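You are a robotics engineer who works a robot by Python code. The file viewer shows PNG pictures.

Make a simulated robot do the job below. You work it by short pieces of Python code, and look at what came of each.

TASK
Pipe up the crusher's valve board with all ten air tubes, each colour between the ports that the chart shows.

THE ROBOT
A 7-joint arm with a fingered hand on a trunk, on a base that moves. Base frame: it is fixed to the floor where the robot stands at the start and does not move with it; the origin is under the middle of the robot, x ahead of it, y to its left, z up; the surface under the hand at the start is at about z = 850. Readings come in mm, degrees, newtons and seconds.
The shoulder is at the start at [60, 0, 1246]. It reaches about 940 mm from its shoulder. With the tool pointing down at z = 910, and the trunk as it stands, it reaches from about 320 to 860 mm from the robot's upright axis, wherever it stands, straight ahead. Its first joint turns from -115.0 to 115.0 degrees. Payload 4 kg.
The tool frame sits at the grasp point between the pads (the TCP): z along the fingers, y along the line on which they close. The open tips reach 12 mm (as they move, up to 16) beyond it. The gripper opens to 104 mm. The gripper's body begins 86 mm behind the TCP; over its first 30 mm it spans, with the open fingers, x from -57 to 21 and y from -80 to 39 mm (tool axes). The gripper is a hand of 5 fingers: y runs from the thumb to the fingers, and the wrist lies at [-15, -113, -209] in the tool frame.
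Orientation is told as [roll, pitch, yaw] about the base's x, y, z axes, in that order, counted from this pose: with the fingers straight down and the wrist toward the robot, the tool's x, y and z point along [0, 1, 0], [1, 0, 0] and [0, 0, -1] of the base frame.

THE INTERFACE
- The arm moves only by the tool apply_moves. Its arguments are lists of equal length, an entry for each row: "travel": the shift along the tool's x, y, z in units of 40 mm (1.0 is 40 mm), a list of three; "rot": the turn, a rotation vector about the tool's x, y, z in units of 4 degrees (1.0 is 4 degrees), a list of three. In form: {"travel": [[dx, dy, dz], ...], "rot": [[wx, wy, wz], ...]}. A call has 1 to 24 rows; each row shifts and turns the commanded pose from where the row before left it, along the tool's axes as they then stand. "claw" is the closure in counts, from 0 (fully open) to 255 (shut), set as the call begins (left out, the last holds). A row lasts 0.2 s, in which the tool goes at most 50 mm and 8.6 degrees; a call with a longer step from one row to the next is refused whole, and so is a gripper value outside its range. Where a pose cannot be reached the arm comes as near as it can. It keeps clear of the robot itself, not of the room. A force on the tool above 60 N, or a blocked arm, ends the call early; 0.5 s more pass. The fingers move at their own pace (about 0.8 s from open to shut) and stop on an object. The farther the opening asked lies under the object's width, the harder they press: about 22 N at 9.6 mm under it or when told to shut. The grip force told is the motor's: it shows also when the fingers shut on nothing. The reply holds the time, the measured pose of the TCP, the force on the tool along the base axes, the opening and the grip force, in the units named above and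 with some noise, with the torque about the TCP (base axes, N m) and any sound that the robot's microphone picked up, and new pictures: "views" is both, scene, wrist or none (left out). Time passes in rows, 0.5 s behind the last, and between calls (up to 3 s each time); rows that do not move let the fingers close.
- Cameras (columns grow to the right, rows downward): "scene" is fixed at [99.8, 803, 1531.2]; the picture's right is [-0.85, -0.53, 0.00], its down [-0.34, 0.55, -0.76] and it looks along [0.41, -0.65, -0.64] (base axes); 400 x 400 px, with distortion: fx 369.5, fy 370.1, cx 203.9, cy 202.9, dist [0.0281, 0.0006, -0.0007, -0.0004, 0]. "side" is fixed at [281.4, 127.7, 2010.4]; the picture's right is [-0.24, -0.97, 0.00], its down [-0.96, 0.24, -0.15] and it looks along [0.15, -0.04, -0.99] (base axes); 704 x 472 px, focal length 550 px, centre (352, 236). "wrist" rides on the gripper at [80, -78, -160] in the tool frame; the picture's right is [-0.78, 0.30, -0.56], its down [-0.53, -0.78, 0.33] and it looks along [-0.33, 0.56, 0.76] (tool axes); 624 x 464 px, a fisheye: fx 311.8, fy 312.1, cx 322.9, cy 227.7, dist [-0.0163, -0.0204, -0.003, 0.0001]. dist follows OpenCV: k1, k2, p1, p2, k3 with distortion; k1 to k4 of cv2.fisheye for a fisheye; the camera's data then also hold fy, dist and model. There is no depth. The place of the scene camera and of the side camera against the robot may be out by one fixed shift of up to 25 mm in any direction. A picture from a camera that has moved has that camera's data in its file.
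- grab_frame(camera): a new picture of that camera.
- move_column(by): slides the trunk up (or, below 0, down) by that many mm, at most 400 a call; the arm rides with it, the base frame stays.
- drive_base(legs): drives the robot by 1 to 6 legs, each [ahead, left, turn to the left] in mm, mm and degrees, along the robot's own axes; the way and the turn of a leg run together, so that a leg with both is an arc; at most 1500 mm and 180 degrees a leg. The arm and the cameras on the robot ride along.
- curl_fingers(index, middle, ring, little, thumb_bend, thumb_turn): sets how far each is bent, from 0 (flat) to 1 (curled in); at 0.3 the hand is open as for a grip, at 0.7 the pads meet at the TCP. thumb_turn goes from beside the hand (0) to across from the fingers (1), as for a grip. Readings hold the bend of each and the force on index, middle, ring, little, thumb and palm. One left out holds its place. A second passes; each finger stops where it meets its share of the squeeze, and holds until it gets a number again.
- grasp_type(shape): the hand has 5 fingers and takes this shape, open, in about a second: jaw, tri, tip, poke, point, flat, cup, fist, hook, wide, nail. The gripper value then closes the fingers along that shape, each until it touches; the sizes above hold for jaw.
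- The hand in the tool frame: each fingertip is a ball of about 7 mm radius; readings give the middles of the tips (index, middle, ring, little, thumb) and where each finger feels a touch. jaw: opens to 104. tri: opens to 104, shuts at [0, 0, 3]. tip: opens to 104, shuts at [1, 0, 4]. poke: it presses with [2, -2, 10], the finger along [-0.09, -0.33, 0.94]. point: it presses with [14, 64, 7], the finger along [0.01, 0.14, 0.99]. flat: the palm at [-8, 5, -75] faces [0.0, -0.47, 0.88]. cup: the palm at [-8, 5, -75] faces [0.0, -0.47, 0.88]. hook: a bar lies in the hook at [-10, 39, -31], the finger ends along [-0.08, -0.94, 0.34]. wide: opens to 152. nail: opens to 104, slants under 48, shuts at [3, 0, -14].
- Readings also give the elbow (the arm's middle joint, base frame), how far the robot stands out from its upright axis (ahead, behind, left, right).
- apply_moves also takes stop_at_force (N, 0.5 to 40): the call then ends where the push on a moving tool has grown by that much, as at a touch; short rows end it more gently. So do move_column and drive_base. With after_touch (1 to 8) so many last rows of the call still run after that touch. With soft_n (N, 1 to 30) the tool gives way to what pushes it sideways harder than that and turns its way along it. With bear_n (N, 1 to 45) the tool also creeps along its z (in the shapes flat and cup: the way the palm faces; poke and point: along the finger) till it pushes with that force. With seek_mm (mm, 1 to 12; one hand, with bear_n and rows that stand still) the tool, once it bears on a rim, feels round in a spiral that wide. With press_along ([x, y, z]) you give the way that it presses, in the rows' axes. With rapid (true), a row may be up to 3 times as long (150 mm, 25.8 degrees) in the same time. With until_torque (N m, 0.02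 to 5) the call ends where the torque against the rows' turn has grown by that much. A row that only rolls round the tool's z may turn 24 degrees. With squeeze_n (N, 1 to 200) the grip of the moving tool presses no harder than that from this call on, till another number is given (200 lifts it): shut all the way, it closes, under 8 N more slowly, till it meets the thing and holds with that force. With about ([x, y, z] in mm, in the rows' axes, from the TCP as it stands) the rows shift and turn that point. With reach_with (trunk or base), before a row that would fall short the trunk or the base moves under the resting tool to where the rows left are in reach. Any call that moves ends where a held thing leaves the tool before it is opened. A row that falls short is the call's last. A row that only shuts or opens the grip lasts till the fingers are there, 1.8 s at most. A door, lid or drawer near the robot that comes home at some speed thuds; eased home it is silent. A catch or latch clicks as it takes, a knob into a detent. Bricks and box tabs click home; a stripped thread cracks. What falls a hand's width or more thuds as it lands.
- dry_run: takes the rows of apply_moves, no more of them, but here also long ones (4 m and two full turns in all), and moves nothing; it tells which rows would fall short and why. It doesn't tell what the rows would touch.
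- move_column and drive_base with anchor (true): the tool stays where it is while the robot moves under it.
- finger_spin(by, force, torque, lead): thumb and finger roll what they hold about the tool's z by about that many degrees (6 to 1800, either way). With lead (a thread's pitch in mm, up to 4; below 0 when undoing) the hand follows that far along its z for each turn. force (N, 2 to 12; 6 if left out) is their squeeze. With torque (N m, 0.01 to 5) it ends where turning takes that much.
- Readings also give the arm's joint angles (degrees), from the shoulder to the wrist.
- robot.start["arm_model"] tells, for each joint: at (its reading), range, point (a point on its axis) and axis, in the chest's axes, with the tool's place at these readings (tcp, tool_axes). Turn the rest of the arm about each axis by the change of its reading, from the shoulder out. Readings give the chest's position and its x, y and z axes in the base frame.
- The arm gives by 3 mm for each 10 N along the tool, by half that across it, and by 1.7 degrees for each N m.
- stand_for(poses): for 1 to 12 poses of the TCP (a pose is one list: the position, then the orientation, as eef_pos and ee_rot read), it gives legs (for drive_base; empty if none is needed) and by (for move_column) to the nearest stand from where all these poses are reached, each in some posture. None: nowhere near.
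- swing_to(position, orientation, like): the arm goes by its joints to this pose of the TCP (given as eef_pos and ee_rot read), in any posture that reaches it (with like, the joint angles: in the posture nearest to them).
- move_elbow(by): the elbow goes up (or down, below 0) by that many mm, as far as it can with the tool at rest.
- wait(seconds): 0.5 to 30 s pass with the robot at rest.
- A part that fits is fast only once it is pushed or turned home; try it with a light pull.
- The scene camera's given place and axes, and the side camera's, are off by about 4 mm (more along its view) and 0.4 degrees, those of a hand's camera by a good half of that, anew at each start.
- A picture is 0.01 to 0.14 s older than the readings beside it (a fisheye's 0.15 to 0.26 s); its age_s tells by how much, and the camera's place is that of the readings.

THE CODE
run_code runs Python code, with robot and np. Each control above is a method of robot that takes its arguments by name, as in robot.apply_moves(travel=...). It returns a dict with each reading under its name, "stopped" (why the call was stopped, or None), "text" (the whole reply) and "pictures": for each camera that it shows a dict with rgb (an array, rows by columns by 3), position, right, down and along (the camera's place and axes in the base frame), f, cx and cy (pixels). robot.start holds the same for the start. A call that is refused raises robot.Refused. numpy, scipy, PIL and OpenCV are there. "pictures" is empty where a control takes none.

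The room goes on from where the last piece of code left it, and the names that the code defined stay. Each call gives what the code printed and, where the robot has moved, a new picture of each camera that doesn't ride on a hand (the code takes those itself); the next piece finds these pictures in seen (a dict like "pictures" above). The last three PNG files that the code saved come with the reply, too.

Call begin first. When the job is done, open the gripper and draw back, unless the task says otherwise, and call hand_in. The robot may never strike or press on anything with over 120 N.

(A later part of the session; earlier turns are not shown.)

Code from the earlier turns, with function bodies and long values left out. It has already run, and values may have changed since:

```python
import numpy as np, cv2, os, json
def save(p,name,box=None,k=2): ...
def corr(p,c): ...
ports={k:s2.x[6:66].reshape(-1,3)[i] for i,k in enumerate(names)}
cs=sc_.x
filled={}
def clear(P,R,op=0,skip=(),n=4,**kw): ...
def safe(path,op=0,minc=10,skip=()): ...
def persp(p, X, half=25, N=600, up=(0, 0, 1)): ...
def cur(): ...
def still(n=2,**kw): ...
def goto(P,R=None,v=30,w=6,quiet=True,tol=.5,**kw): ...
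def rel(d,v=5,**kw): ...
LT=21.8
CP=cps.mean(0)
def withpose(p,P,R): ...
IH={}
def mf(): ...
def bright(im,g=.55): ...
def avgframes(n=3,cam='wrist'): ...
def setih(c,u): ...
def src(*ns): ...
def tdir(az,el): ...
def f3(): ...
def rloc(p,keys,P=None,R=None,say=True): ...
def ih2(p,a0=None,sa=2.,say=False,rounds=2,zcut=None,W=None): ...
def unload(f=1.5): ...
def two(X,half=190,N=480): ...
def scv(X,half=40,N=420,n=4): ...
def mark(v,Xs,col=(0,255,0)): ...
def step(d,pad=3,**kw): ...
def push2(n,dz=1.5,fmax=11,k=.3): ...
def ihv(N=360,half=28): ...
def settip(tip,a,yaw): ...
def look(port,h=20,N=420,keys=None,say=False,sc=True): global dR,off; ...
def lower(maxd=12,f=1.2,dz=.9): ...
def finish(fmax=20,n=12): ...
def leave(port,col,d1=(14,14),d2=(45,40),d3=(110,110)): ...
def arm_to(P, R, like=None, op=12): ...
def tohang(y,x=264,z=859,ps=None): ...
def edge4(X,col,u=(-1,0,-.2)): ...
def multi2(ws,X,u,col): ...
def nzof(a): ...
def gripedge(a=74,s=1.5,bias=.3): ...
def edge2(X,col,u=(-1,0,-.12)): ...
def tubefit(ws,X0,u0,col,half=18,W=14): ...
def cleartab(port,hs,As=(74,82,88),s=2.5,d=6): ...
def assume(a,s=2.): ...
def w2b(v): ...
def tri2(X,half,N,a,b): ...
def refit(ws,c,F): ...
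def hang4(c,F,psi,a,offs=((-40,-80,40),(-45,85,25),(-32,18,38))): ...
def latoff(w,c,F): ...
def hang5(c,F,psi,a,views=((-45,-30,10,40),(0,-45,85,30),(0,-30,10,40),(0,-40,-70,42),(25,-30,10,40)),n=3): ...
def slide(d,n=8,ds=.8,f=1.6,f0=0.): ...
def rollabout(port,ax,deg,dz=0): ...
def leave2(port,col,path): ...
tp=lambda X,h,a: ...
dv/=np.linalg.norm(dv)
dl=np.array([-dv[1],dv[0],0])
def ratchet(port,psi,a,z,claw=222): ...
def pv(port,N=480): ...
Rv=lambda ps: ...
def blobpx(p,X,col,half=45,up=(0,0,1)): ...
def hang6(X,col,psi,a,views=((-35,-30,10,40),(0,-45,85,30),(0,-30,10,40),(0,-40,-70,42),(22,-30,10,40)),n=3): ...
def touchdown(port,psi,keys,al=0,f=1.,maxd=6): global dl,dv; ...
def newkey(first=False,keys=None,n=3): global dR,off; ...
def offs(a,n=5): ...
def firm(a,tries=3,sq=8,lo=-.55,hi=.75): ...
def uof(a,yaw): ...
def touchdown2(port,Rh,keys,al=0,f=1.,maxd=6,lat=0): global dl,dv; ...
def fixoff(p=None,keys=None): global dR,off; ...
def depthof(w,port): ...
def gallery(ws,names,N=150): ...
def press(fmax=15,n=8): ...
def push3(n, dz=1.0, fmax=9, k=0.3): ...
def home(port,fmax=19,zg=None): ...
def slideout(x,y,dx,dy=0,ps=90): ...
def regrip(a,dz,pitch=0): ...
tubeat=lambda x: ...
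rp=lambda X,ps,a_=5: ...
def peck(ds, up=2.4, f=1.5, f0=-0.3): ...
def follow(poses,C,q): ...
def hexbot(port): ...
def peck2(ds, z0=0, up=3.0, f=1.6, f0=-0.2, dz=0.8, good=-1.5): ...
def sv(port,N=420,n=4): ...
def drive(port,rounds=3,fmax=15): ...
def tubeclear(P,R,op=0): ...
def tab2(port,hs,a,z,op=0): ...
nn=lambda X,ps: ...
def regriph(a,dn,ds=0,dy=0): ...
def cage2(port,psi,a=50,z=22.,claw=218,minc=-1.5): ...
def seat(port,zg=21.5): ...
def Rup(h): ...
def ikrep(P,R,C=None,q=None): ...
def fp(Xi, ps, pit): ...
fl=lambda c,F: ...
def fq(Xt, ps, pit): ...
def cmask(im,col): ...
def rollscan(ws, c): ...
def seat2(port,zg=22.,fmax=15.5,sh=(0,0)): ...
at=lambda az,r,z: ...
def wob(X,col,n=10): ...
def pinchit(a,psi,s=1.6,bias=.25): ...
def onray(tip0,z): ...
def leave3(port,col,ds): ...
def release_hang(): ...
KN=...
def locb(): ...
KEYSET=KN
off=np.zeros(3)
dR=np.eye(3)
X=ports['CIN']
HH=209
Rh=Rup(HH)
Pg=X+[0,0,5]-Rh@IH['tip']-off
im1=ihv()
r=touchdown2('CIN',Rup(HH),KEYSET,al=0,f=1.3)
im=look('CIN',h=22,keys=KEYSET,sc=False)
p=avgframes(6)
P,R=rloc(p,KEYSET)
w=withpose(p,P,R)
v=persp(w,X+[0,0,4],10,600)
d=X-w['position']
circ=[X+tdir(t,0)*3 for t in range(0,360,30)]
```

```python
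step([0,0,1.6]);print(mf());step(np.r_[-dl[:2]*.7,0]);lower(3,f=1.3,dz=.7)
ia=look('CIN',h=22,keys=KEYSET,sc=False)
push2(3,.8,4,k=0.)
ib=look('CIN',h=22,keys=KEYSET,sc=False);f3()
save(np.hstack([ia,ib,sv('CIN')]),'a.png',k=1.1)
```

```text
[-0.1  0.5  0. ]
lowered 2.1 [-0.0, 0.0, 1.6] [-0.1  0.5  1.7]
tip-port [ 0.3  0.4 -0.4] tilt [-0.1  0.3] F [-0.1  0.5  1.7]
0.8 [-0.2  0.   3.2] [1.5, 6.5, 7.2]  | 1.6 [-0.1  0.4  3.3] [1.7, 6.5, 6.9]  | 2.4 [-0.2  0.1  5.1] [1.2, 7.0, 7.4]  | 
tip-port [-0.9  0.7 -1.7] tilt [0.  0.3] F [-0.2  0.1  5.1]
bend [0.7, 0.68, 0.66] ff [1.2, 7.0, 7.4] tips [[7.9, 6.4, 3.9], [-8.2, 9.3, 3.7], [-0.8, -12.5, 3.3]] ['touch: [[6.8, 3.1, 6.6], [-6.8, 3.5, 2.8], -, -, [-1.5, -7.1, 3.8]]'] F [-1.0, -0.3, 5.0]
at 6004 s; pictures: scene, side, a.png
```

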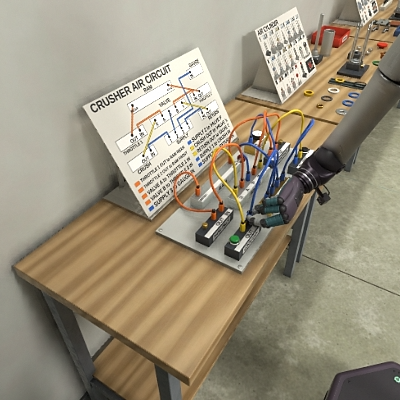

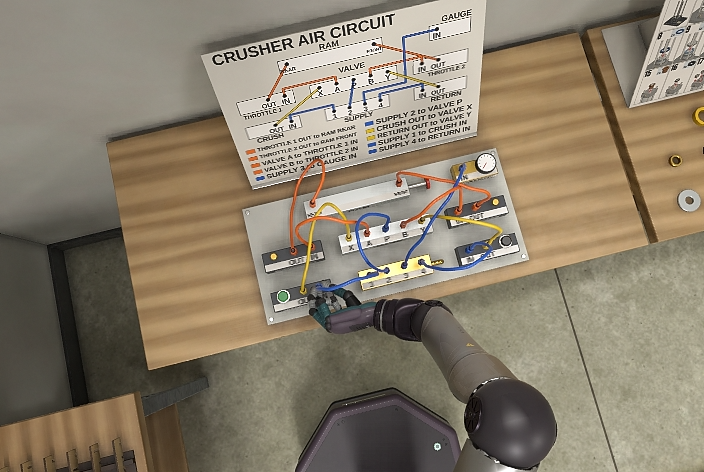

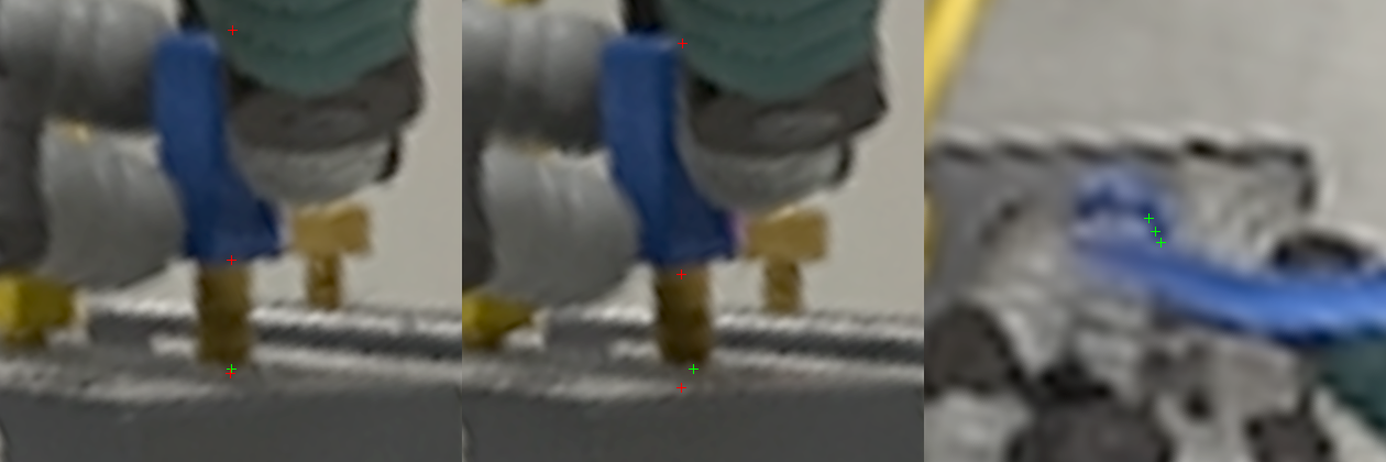

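```python
def pinlat(port,keys,zs=(3,8)):
    # sideways offset of the brass pin from the port, seen by the wrist camera (positive = left)
    X=ports[port];p=avgframes(3);P,R=rloc(p,keys,say=False);w=withpose(p,P,R);v=persp(w,X+[0,0,6],10,400);im=v['rgb'].astype(float)
    y0,y1=int(200+(6-zs[1])*20),int(200+(6-zs[0])*20);s=((im[...,0]-im[...,2])/(im[...,0]+10))[y0:y1].mean(0);s[:80]=0;s[320:]=0;m=np.where(s>s.max()*.55)[0]
    return -((m[0]+m[-1])/2-200)/20,(m[-1]-m[0])/20
step([0,0,2.]);step([0,0,2.]);print(mf(),pinlat('CIN',KEYSET,(4,9)));f3()
ia=look('CIN',h=22,keys=KEYSET,sc=False)
save(np.hstack([ia,sv('CIN',n=8)]),'a.png',k=1.3)
```

```text
[-0.1 -0.1  0.4] (np.float64(1.0), np.float64(4.6))
bend [0.7, 0.68, 0.67] ff [2.0, 6.0, 6.9] tips [[7.9, 6.4, 3.9], [-8.2, 9.3, 3.7], [1.0, -12.1, 3.1]] ['touch: [[7.8, 2.9, 6.9], [-7.2, 4.1, 2.7], -, -, [-0.6, -7.0, 2.9]]'] F [-0.4, 0.5, -0.3]
tip-port [ 0.2  0.4 -0.4] tilt [-0.1  0.2] F [-0.1 -0.1  0.4]
at 6006 s; pictures: scene, side, a.png
```

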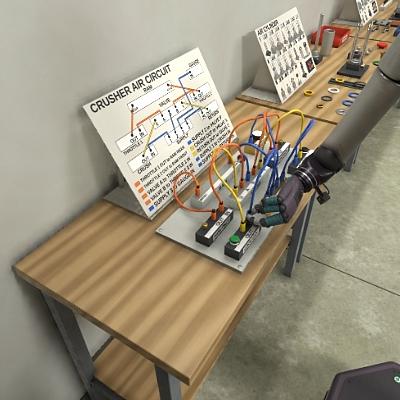

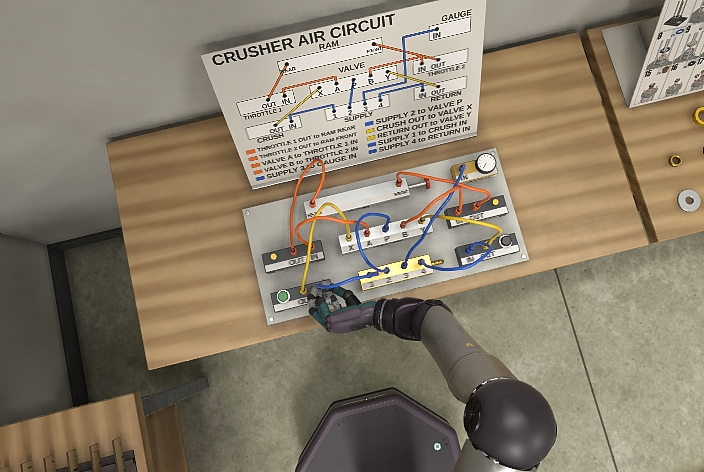

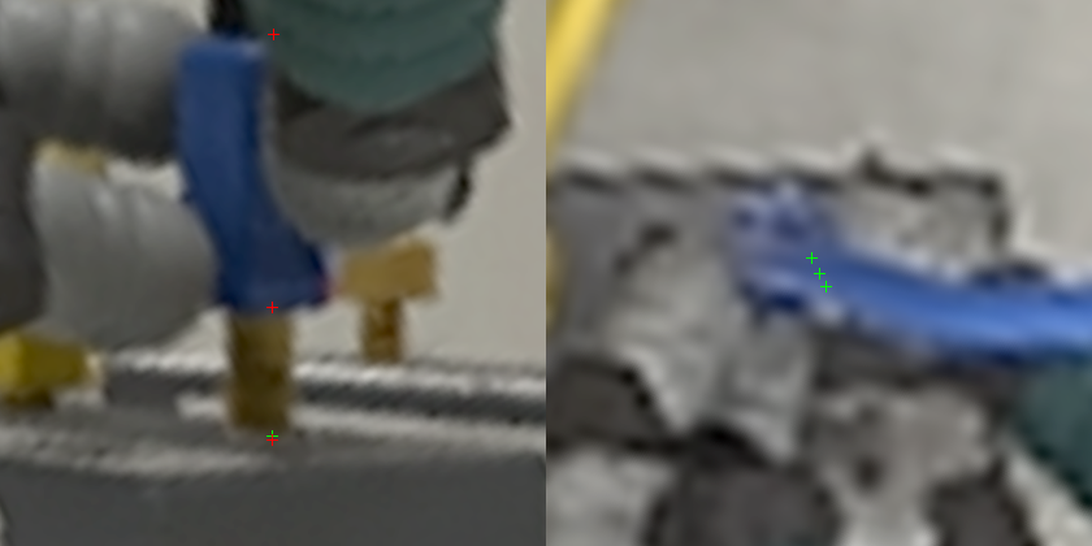

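```python
rel([0,0,20],v=6,quiet=True);still(2);f3();offs(70)
p=avgframes(4)
for a0 in (62,68,74,80):
    settip([21.8,-3.,12.],a0,4);ih2(p,a0,6.,rounds=3);print(a0,'-> a %.1f yaw %.1f s %.1f e %.2f'%(IH['a'],IH['yaw'],IH['s'],IH['e']),IH['tip'])
im1=ihv();ia=look('CIN',h=35,keys=KEYSET,sc=False,N=360)
P,R=cur();P=P+off;R=dR@R;pts=[P+R@IH['tip']-R@IH['u']*t for t in (0,11,33,40)]
v2=persp(corr(avgframes(8,'side'),cs),pts[2],25,360,up=(1,0,0));v3=scv(pts[1],30,360,n=8)
save(np.hstack([im1,bright(mark(v2,pts),.8),bright(mark(v3,pts),.8)]),'a.png',k=1.3)
```

```text
bend [0.7, 0.68, 0.67] ff [1.9, 6.0, 6.8] tips [[7.9, 6.4, 3.9], [-8.2, 9.3, 3.7], [1.0, -12.1, 3.1]] ['touch: [[7.9, 2.8, 7.0], [-6.5, 3.8, 2.3], -, -, [-1.1, -8.0, 3.9]]'] F [-0.6, -0.2, -0.5]
offs [ 2.5 -1.2  1.3] mean 0.99 [2.  6.  6.9] [6.4, 7.4, -12.1]
62 -> a 58.5 yaw 7.3 s 0.8 e 0.21 [19.2 -1.  15.8]
68 -> a 59.0 yaw 7.3 s 0.8 e 0.20 [19.2 -0.9 15.8]
74 -> a 59.7 yaw 6.9 s 0.8 e 0.21 [19.4 -1.2 15.4]
80 -> a 71.9 yaw 1.9 s 1.1 e 0.26 [21.5 -3.1 11.3]
a 71.9 yaw 1.9 s 1.1 c [ 0.8 -3.8  4.5] tip [21.5 -3.1 11.3] e 0.26
tip-port [-1.4  0.8 20.8] tilt [-3.5 -3.8] F [-0.3  0.1 -0.5]
at 6009 s; pictures: scene, side, a.png
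```

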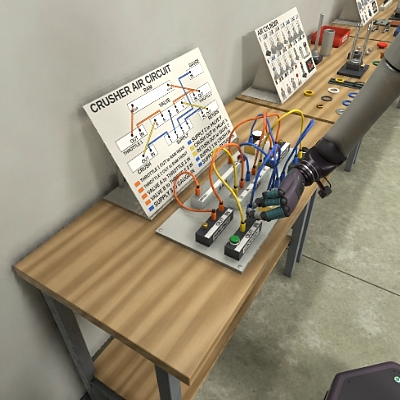

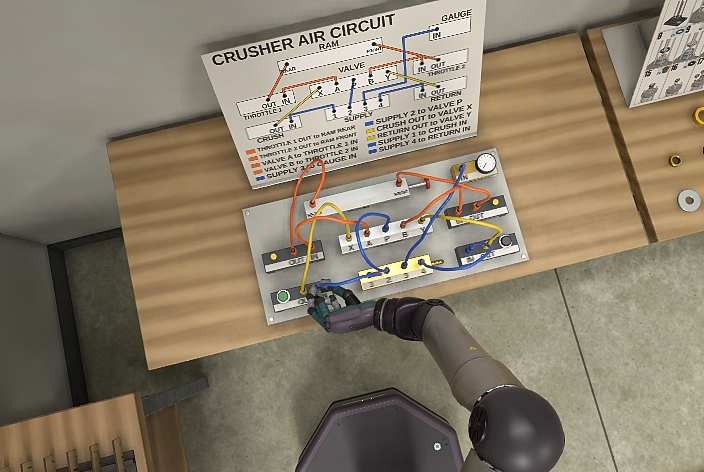

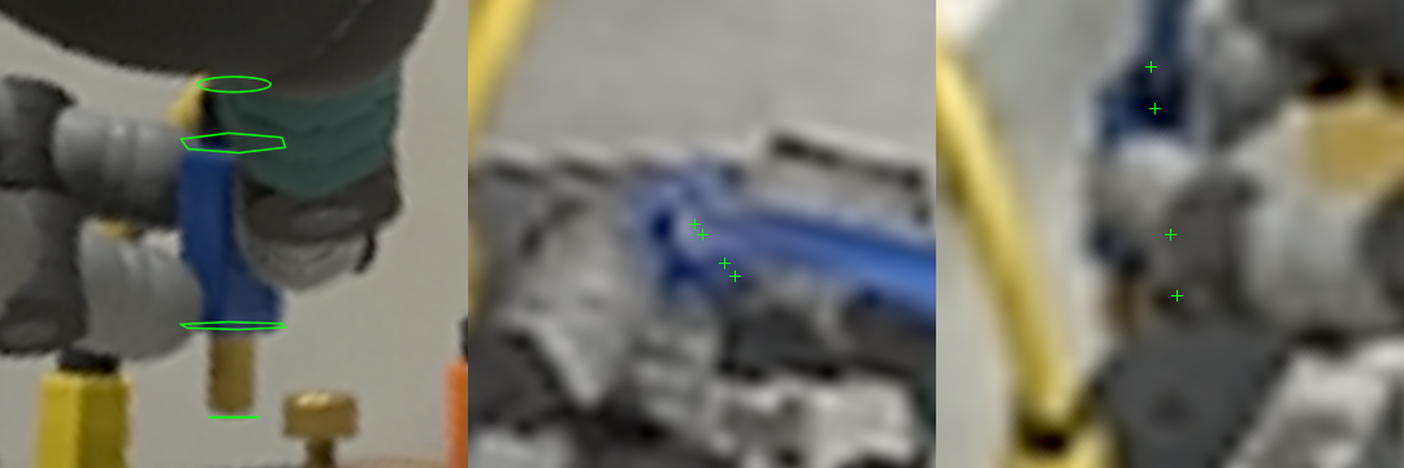

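```python
settip([19.2,-1.,15.8],58.5,7.3)
Rh=Rup(HH);Pg=X+[0,0,16]-Rh@IH['tip']-off
print(clear(X+[0,0,-5]-Rh@IH['tip'],Rh,op=0,n=3,skip=('CIN',)),tubeclear(X-Rh@IH['tip'],Rh,0))
def three(keys,port='CIN'):
    ia=look(port,h=30,keys=keys,sc=False,N=400)
    P,R=cur();P=P+off;R=dR@R;pts=[P+R@IH['tip']-R@IH['u']*t for t in (0,11,33,40)]
    v2=persp(corr(avgframes(6,'side'),cs),pts[2],25,400,up=(1,0,0));v3=scv(pts[1],30,400,n=8)
    return np.hstack([ia,bright(mark(v2,pts),.8),bright(mark(v3,pts+[ports[port]]),.7)])
if safe([(Pg,dR.T@Rh)],op=0,minc=2):
    goto(Pg,dR.T@Rh,v=6,w=4);f3();ih2(avgframes(3),IH['a'],4.);im1=ihv()
    save(three(KEYSET),'a.png',k=1.2);save(im1,'b.png',k=1)
```

```text
[(2.1, 'index', 'crush'), (5.9, 'mid', 'P_COUT'), (12.8, 'thumb', 'crush')] (np.float64(36.30004753696713), 'wrist', 'S2P')
bend [0.7, 0.68, 0.67] ff [1.7, 6.2, 7.1] tips [[7.9, 6.4, 3.9], [-9.2, 7.4, 3.2], [1.0, -12.1, 3.1]] ['touch: [[8.5, 2.4, 8.0], [-7.7, 3.6, 4.6], -, -, [-1.2, -7.2, 4.0]]'] F [-0.2, 0.4, 0.3]
a 58.4 yaw 8.5 s 0.6 c [ 0.7 -4.1  4.4] tip [19.1 -0.9 15.6] e 0.28
tip-port [-0.2  0.4 16.6] tilt [-0.1  1.7] F [-0.2 -0.  -0.4]
at 6010 s; pictures: scene, side, a.png, b.png
```

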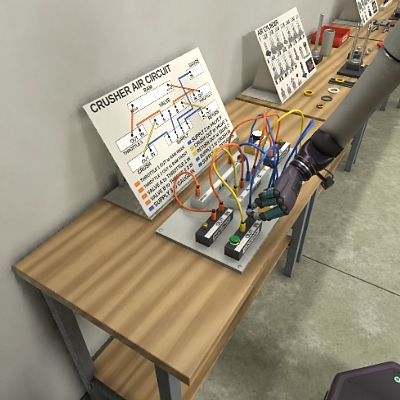

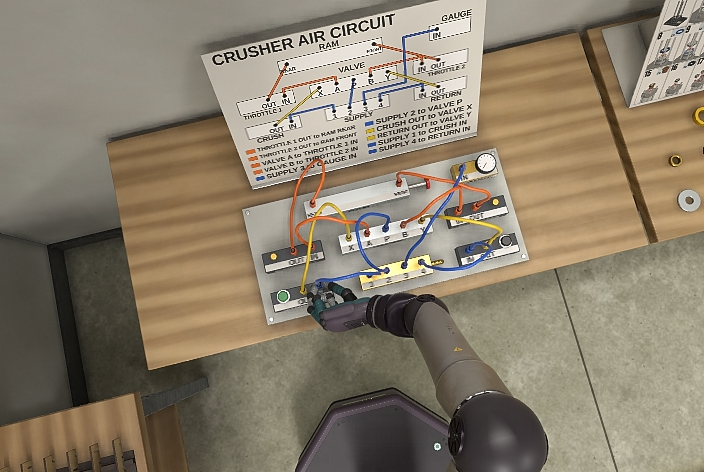

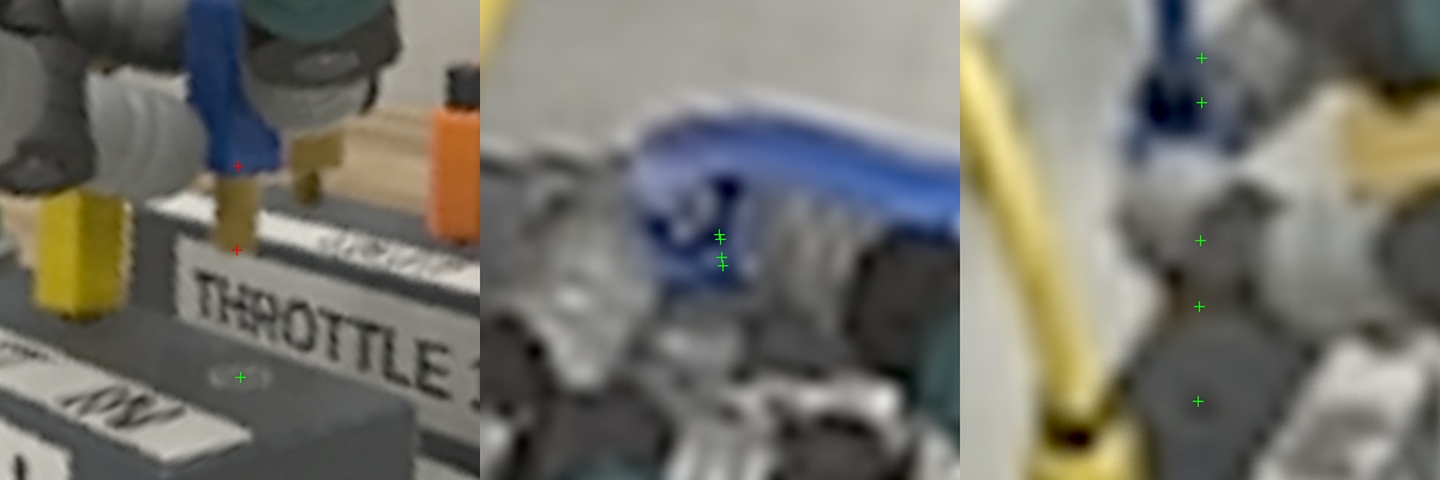

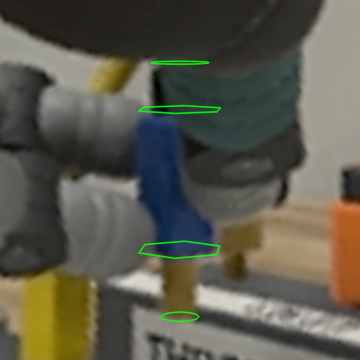

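```python
def shiftih(dt,dc):
    tip=IH['tip'];top_=tip-IH['u']*36;r1=(tip-CP)/np.linalg.norm(tip-CP);r2=(top_-CP)/np.linalg.norm(top_-CP)
    t2=tip+r1*dt;c2=top_+r2*dc;u=(t2-c2)/np.linalg.norm(t2-c2);setih(t2-u*LT,u);print(IH['tip'],IH['a'],IH['yaw'])
shiftih(1.7,4.0)
Rh=Rup(HH);Pg=X+[0,0,12]-Rh@IH['tip']-off
goto(Pg,dR.T@Rh,v=6,w=4,tol=.4);f3();save(three(KEYSET),'a.png',k=1.2)
```

```text
[18.6 -0.3 17.1] 61.916061262058214 7.116006741321295
bend [0.7, 0.68, 0.67] ff [1.5, 6.2, 7.0] tips [[7.9, 6.4, 3.9], [-9.2, 7.4, 3.2], [1.0, -12.1, 3.1]] ['touch: [[7.7, 2.9, 7.3], [-6.7, 3.1, 4.1], -, -, [-0.9, -6.9, 3.8]]'] F [0.0, -1.1, -0.5]
tip-port [-0.7 -0.6 11.1] tilt [-0.6 -0.9] F [ 0.1  0.3 -0. ]
at 6011 s; pictures: scene, side, a.png
```

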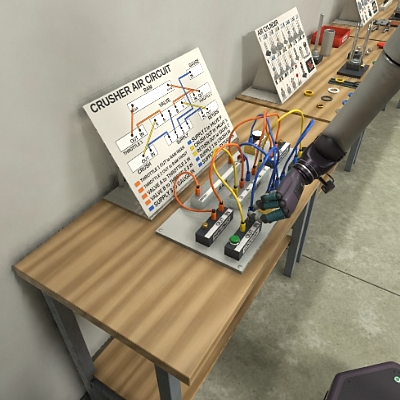

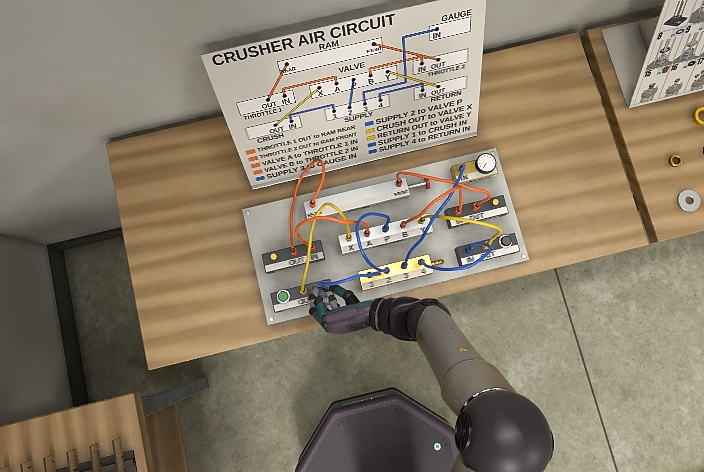

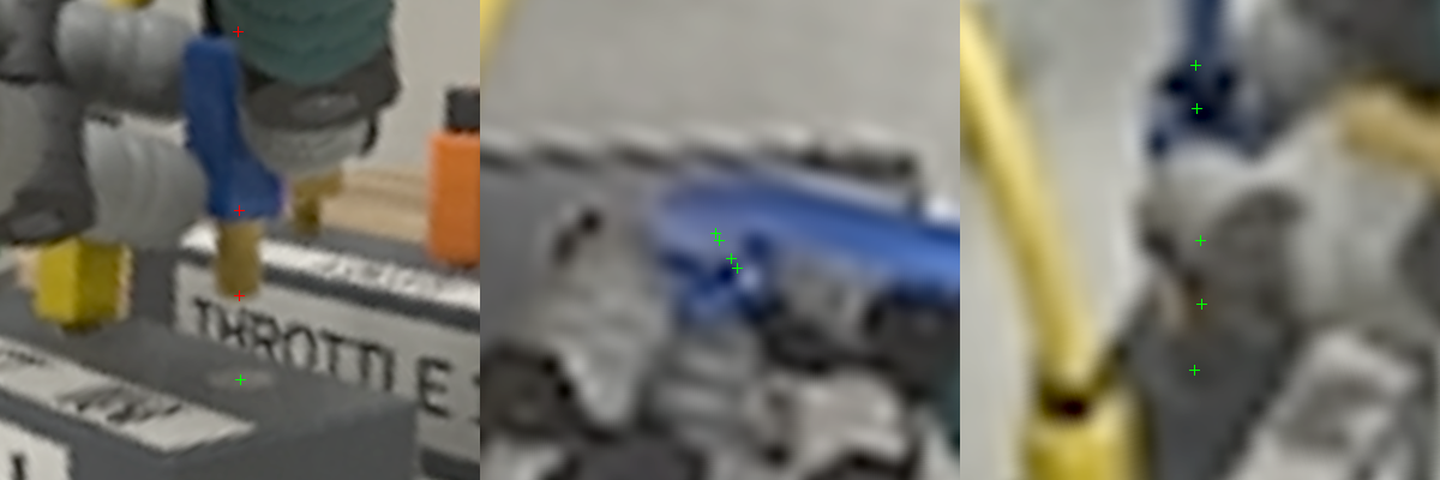

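```python
shiftih(1.0,0.)
def foot(port,keys):
    X=ports[port];p=avgframes(5);P,R=rloc(p,keys,say=False);w=withpose(p,P,R);v=persp(w,X+[0,0,4],10,440);d=X-w['position'];print('elev %.1f'%np.degrees(np.arcsin(d[2]/np.linalg.norm(d))))
    return np.hstack([bright(v['rgb'],.6),bright(mark(v,[X+tdir(t,0)*2.7 for t in range(0,360,45)]),.6)])
r=touchdown2('CIN',Rup(HH),KEYSET,al=0,f=1.0);f3()
save(np.hstack([foot('CIN',KEYSET),look('CIN',h=22,keys=KEYSET,sc=False,N=440)]),'a.png',k=1.1)
```

```text
[18.3  0.1 18. ] 60.4567556284837 7.690355938264902
tip-port [-0.2 -0.1  5.8] tilt [0.3 0.3] F [ 0.2  0.2 -0.5]
lowered 2.8 [0.4, 0.4, 1.0, 1.7] [-0.9 -0.   1.3]
bend [0.7, 0.68, 0.68] ff [2.0, 6.9, 8.1] tips [[7.9, 6.4, 3.9], [-8.7, 8.3, 5.2], [0.5, -11.6, 3.3]] ['touch: [[8.5, 2.4, 7.2], [-8.1, 3.9, 4.7], -, -, [-1.0, -6.5, 3.3]]'] F [-1.0, 0.3, 1.3]
elev -11.1
tip-port [ 0.1 -0.2 -1.5] tilt [0.4 0.3] F [-0.9 -0.   1.3]
at 6016 s; pictures: scene, side, a.png
```

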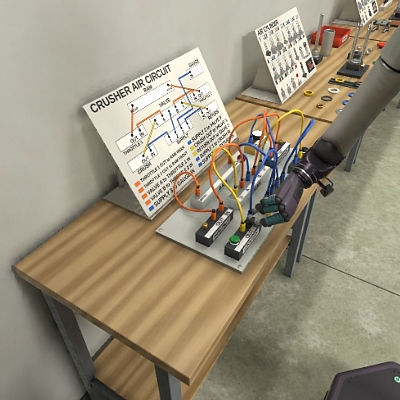

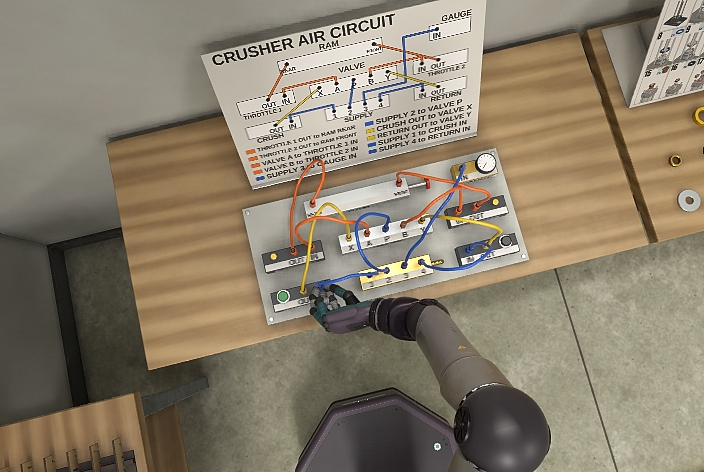

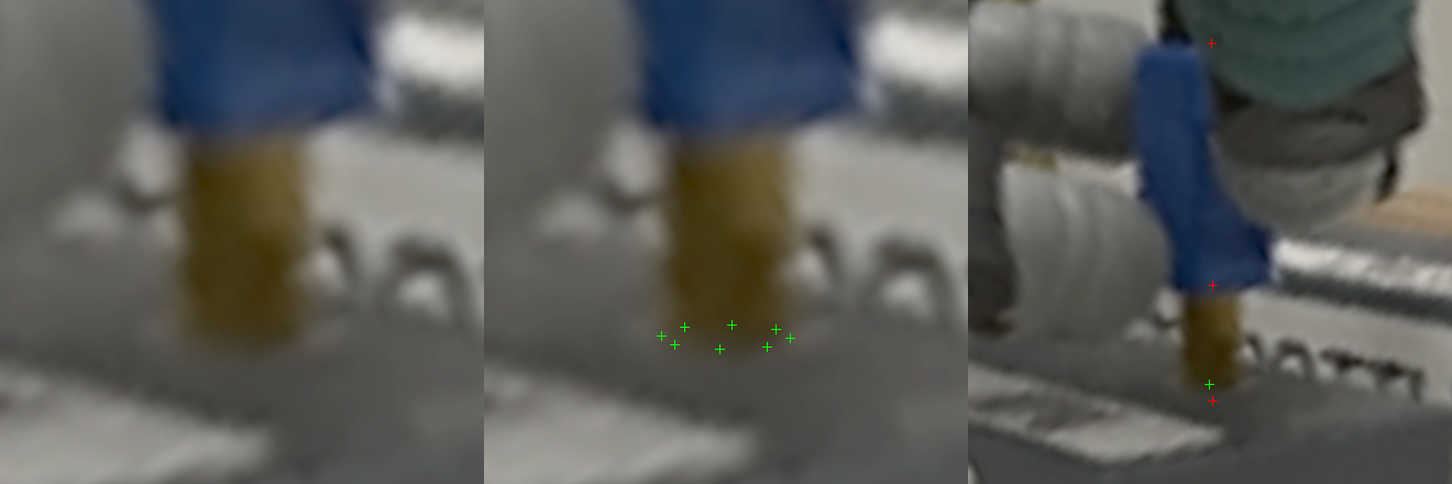

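```python
push2(3,.8,4,k=0.);ia=look('CIN',h=22,keys=KEYSET,sc=False,N=440);f3()
still(2,squeeze_n=8.5);push2(4,.9,6.5,k=0.);ib=look('CIN',h=22,keys=KEYSET,sc=False,N=440);f3()
save(np.hstack([ia,ib,sv('CIN',440)]),'a.png',k=1.1)
```

```text
0.8 [-1.1 -0.1  2.7] [2.9, 6.7, 7.9]  | 1.6 [-0.6 -0.2  3.5] [1.9, 6.7, 8.0]  | 2.4 [-1.2  0.   4. ] [2.6, 6.7, 8.0]  | 
tip-port [ 0.4 -0.2 -3.7] tilt [0.4 0.3] F [-1.2  0.   4. ]
bend [0.7, 0.68, 0.67] ff [2.6, 6.7, 8.0] tips [[7.9, 6.4, 3.9], [-8.7, 8.3, 5.2], [0.5, -11.6, 3.3]] ['touch: [[8.3, 4.0, 7.6], [-6.8, 4.1, 3.5], -, -, [-1.3, -7.6, 4.3]]'] F [-1.3, -1.2, 4.1]
0.9 [-1.7 -1.   3.9] [3.4, 7.3, 9.7]  | 1.8 [-1.9 -0.9  4.6] [3.5, 7.4, 10.0]  | 2.7 [-1.1  0.   5. ] [3.2, 7.4, 9.8]  | 3.6 [-1.5 -0.5  6.7] [3.9, 7.7, 10.0]  | 
tip-port [ 0.  -0.4 -6.7] tilt [0.4 0.4] F [-1.5 -0.5  6.7]
bend [0.7, 0.69, 0.67] ff [3.9, 7.7, 10.0] tips [[7.9, 6.4, 3.9], [-10.0, 9.3, 3.1], [-1.8, -12.1, 3.0]] ['touch: [[8.2, 4.0, 6.7], [-7.7, 3.4, 2.7], -, -, [-1.8, -7.3, 3.7]]'] F [-1.6, -0.5, 7.6]
at 6023 s; pictures: scene, side, a.png
```

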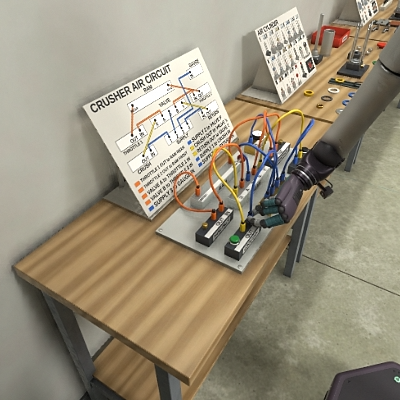

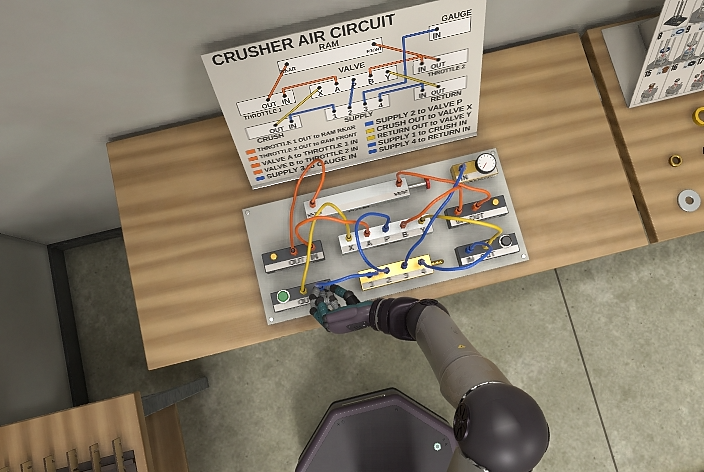

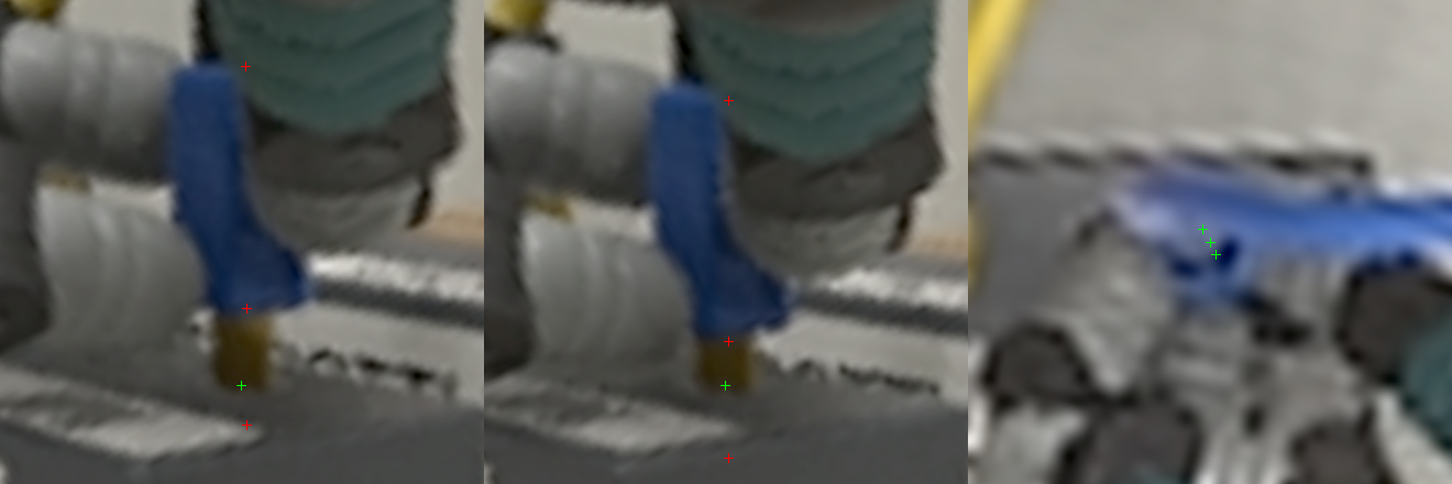

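```python
push2(1,.9,8,k=0.);unload()
im=cage2('CIN',HH-90,52,22.5,claw=220)
if im is not None: save(im,'a.png',k=1)
f3()
```

```text
0.9 [-2.  -0.1  8.1] [5.4, 7.7, 10.3]  | 
unloaded [-1.9 -0.2  0.7]
rloc [-2.8  0.5  0.5] [0.3, -0.06, -0.23] n 135 near 128 med px 0.11
CIN depth 5.6 lean [2.7 3. ] e 0.23 grip z 20.0 axis-grip [0.9 0.8 0. ]
bend [0.65, 0.65, 0.65] ff [0.0, 0.1, 0.0] tips [[8.6, 14.0, 4.4], [-8.4, 13.6, 4.1], [-0.1, -14.5, 2.8]] [] F [0.2, -1.5, -0.5]
at 6029 s; pictures: scene, side, a.png
```

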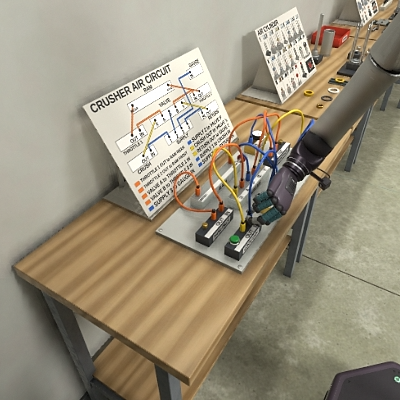

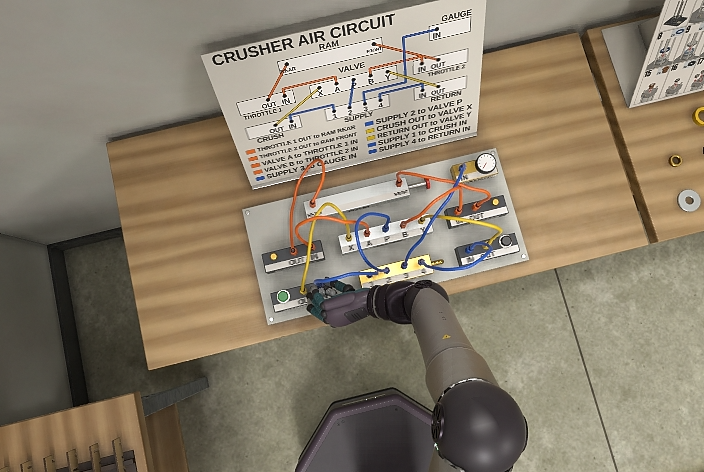

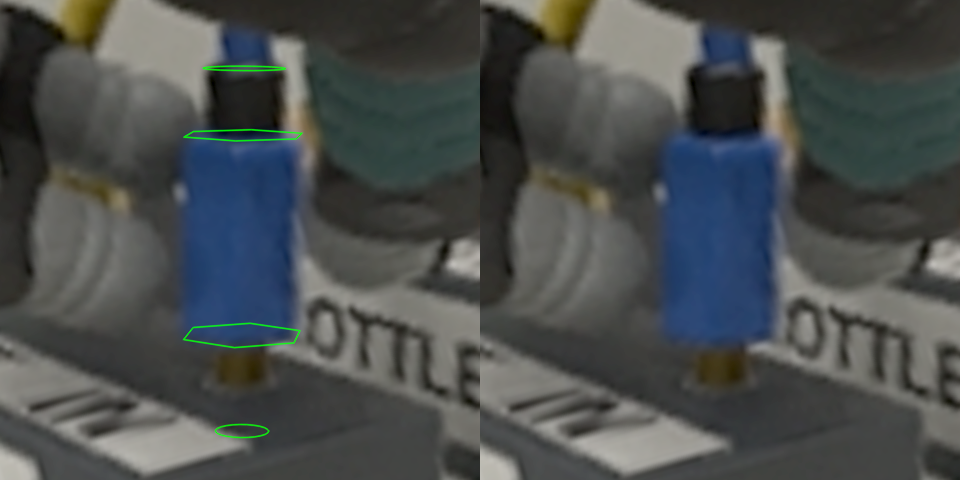

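```python
ok=seat2('CIN',22.5,fmax=15.5,sh=(0.4,0.2));print(ok);f3()
```

```text
bend [0.67, 0.67, 0.67] ff [1.6, 1.9, 2.4] tips [[8.9, 11.0, 4.5], [-8.8, 11.0, 4.1], [-0.2, -11.4, 3.0]] ['touch: [[6.1, 6.0, 6.6], [-5.8, 6.4, 4.1], -, -, [-0.8, -5.3, 3.6]]'] F [-0.8, 0.2, 0.4]
bend [0.69, 0.68, 0.68] ff [6.0, 8.0, 13.1] tips [[8.5, 9.4, 3.0], [-9.8, 10.1, 4.1], [0.5, -9.9, 3.1]] ['touch: [[7.2, 5.9, 5.8], [-5.6, 7.2, 3.6], -, -, [-0.5, -4.9, 3.9]]'] F [-1.5, 0.1, 0.9]
rloc [-2.   0.8  0.5] [0.33, -0.03, -0.22] n 139 near 128 med px 0.10
CIN depth 5.2 lean [1.7 4.7] e 0.20 grip z 22.4 axis-grip [0.3 1.4 0. ]
1.3 [-0.8  0.7  1.3] [6.2, 9.1, 13.1]  | 2.6 [-1.1  1.2  5.6] [6.2, 10.9, 13.7]  | 3.9 [-2.3  1.6  8. ] [7.8, 14.7, 14.9]  | 5.2 [-2.3  1.6  8.8] [7.9, 14.8, 15.3]  | 6.5 [-2.6  1.7 10.7] [8.0, 14.6, 15.7]  | 7.8 [-2.3  0.7 11.2] [8.1, 13.0, 15.3]  | 9.1 [-3.   0.3 13. ] [8.5, 13.4, 15.7]  | >> ['heard: snap']
10.4 [-2.8  0.8 10. ] [7.9, 12.0, 14.9] ['heard: snap'] | 
1.2 [-2.6  0.3 11.4] [8.4, 13.0, 15.7]  | 2.4 [-3.7  0.1 14.5] [8.3, 13.7, 16.0]  | 
rloc: few 8
CIN depth 10.6 lean [-2.1 -8.7] e 0.38 grip z 9.6 axis-grip [-0.9 -1.8  0. ]
True
bend [0.7, 0.69, 0.68] ff [8.3, 13.7, 16.0] tips [[7.9, 7.8, 2.8], [-10.7, 9.9, 2.6], [-1.4, -9.7, 2.1]] ['touch: [[6.2, 4.8, 5.8], [-6.9, 7.2, 4.2], -, -, [-0.8, -4.5, 4.0]]'] F [-3.4, 0.4, 15.2]
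at 6042 s; pictures: scene, side, a.png
```

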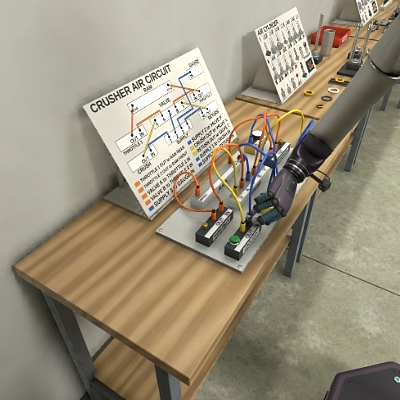

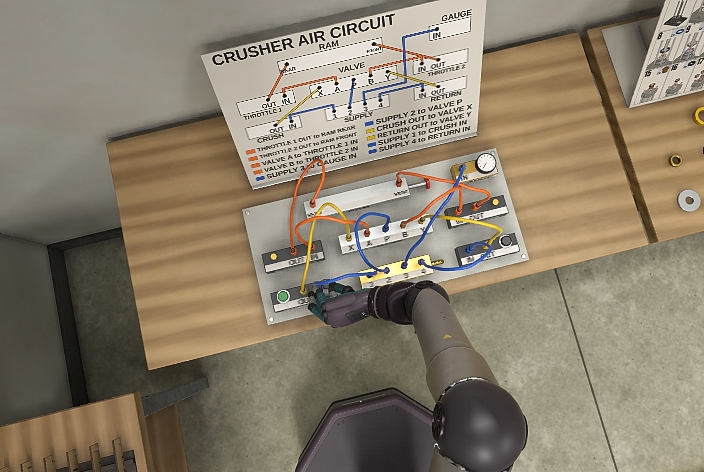

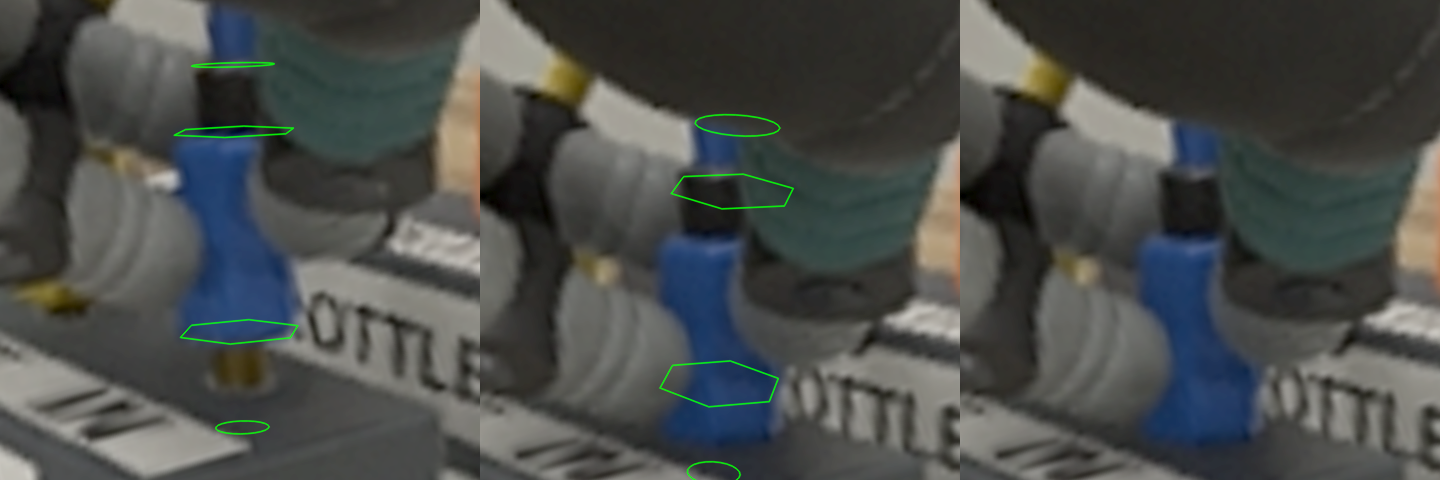

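```python
leave('CIN','b',d1=(14,10),d2=(45,30),d3=(110,60))
print(cur()[0],len(filled));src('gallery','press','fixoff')
save(two([430,60,960],300,600),'a.png',k=1.1)
```

```text
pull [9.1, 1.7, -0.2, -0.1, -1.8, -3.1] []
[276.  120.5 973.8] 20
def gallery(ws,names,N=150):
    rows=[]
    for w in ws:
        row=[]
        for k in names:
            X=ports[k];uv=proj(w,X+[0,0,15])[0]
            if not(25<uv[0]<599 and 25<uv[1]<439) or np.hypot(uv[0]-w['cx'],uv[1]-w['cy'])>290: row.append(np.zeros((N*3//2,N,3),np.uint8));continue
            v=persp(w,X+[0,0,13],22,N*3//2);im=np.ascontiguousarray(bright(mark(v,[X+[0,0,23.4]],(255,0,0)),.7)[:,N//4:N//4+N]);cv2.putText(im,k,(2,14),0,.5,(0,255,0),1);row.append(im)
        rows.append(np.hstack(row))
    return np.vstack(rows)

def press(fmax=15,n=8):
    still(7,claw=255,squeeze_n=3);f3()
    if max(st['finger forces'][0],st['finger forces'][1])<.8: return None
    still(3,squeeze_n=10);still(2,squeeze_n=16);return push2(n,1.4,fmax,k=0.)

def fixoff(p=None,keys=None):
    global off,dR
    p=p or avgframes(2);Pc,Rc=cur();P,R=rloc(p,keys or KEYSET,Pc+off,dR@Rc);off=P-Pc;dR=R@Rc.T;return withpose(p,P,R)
at 6055 s; pictures: scene, side, a.png
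```

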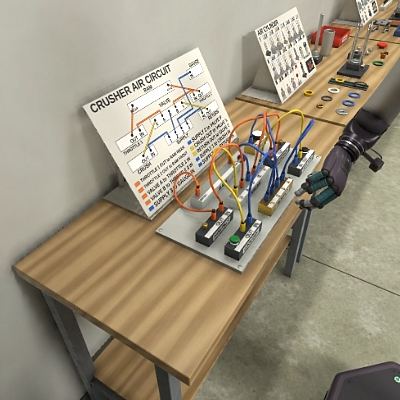

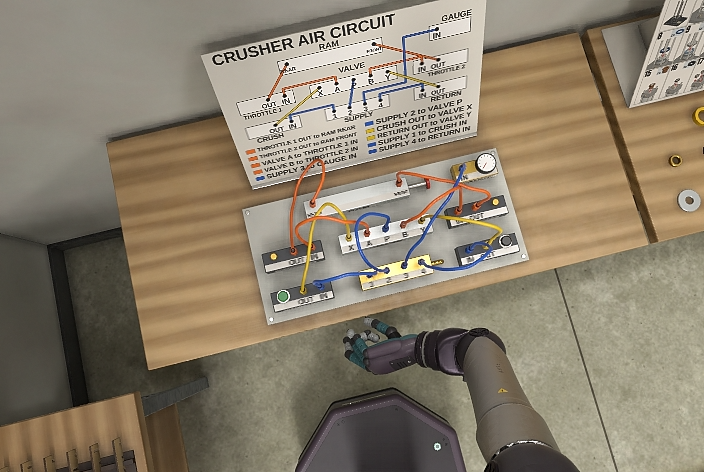

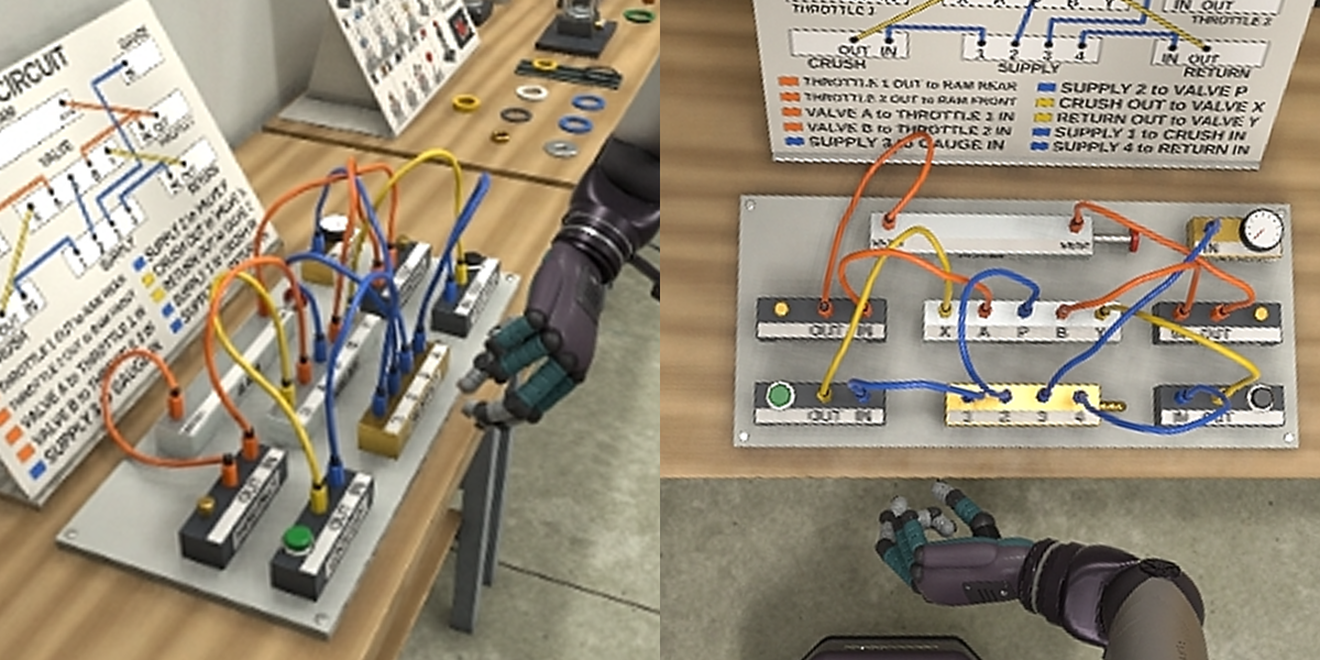

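```python
def gview(X,psi,a,keys,n=4):
    P,R=rp(X,psi,a)
    if not safe([(P,R)],op=12,minc=8): return None
    goto(P,R,v=25);still(2);p=avgframes(n);P,R=rloc(p,keys);w=withpose(p,P,R);print('cam',w['position']);return w
def gal2(w,names,N=240,hf=19):
    row=[]
    for k in names:
        X=ports[k];v=persp(w,X+[0,0,13],hf,N*3//2);im=np.ascontiguousarray(bright(mark(v,[X,X+[0,0,22.]],(255,0,0)),.7)[:,N//4:N//4+N]);cv2.putText(im,k,(2,16),0,.6,(0,255,0),1);row.append(im)
    return np.hstack(row)
print(list(ports))
w1=gview([300,215,945],75,72,KN)
if w1: save(gal2(w1,['COUT','CIN','T1OUT','T1IN','REAR','X']),'a.png',k=1);save(bright(w1['rgb'],.8),'b.png',k=1.3)
```

```text
['REAR', 'FRONT', 'GIN', 'X', 'A', 'P', 'B', 'Y', 'T1OUT', 'T1IN', 'T2IN', 'T2OUT', 'COUT', 'CIN', 'S1', 'S2', 'S3', 'S4', 'RIN', 'ROUT']
rloc [ 0.6 -0.   1.4] [0.19, -0.16, -0.2] n 130 near 114 med px 0.08
cam [102.8 187.2 918.5]
at 6058 s; pictures: scene, side, a.png, b.png
```

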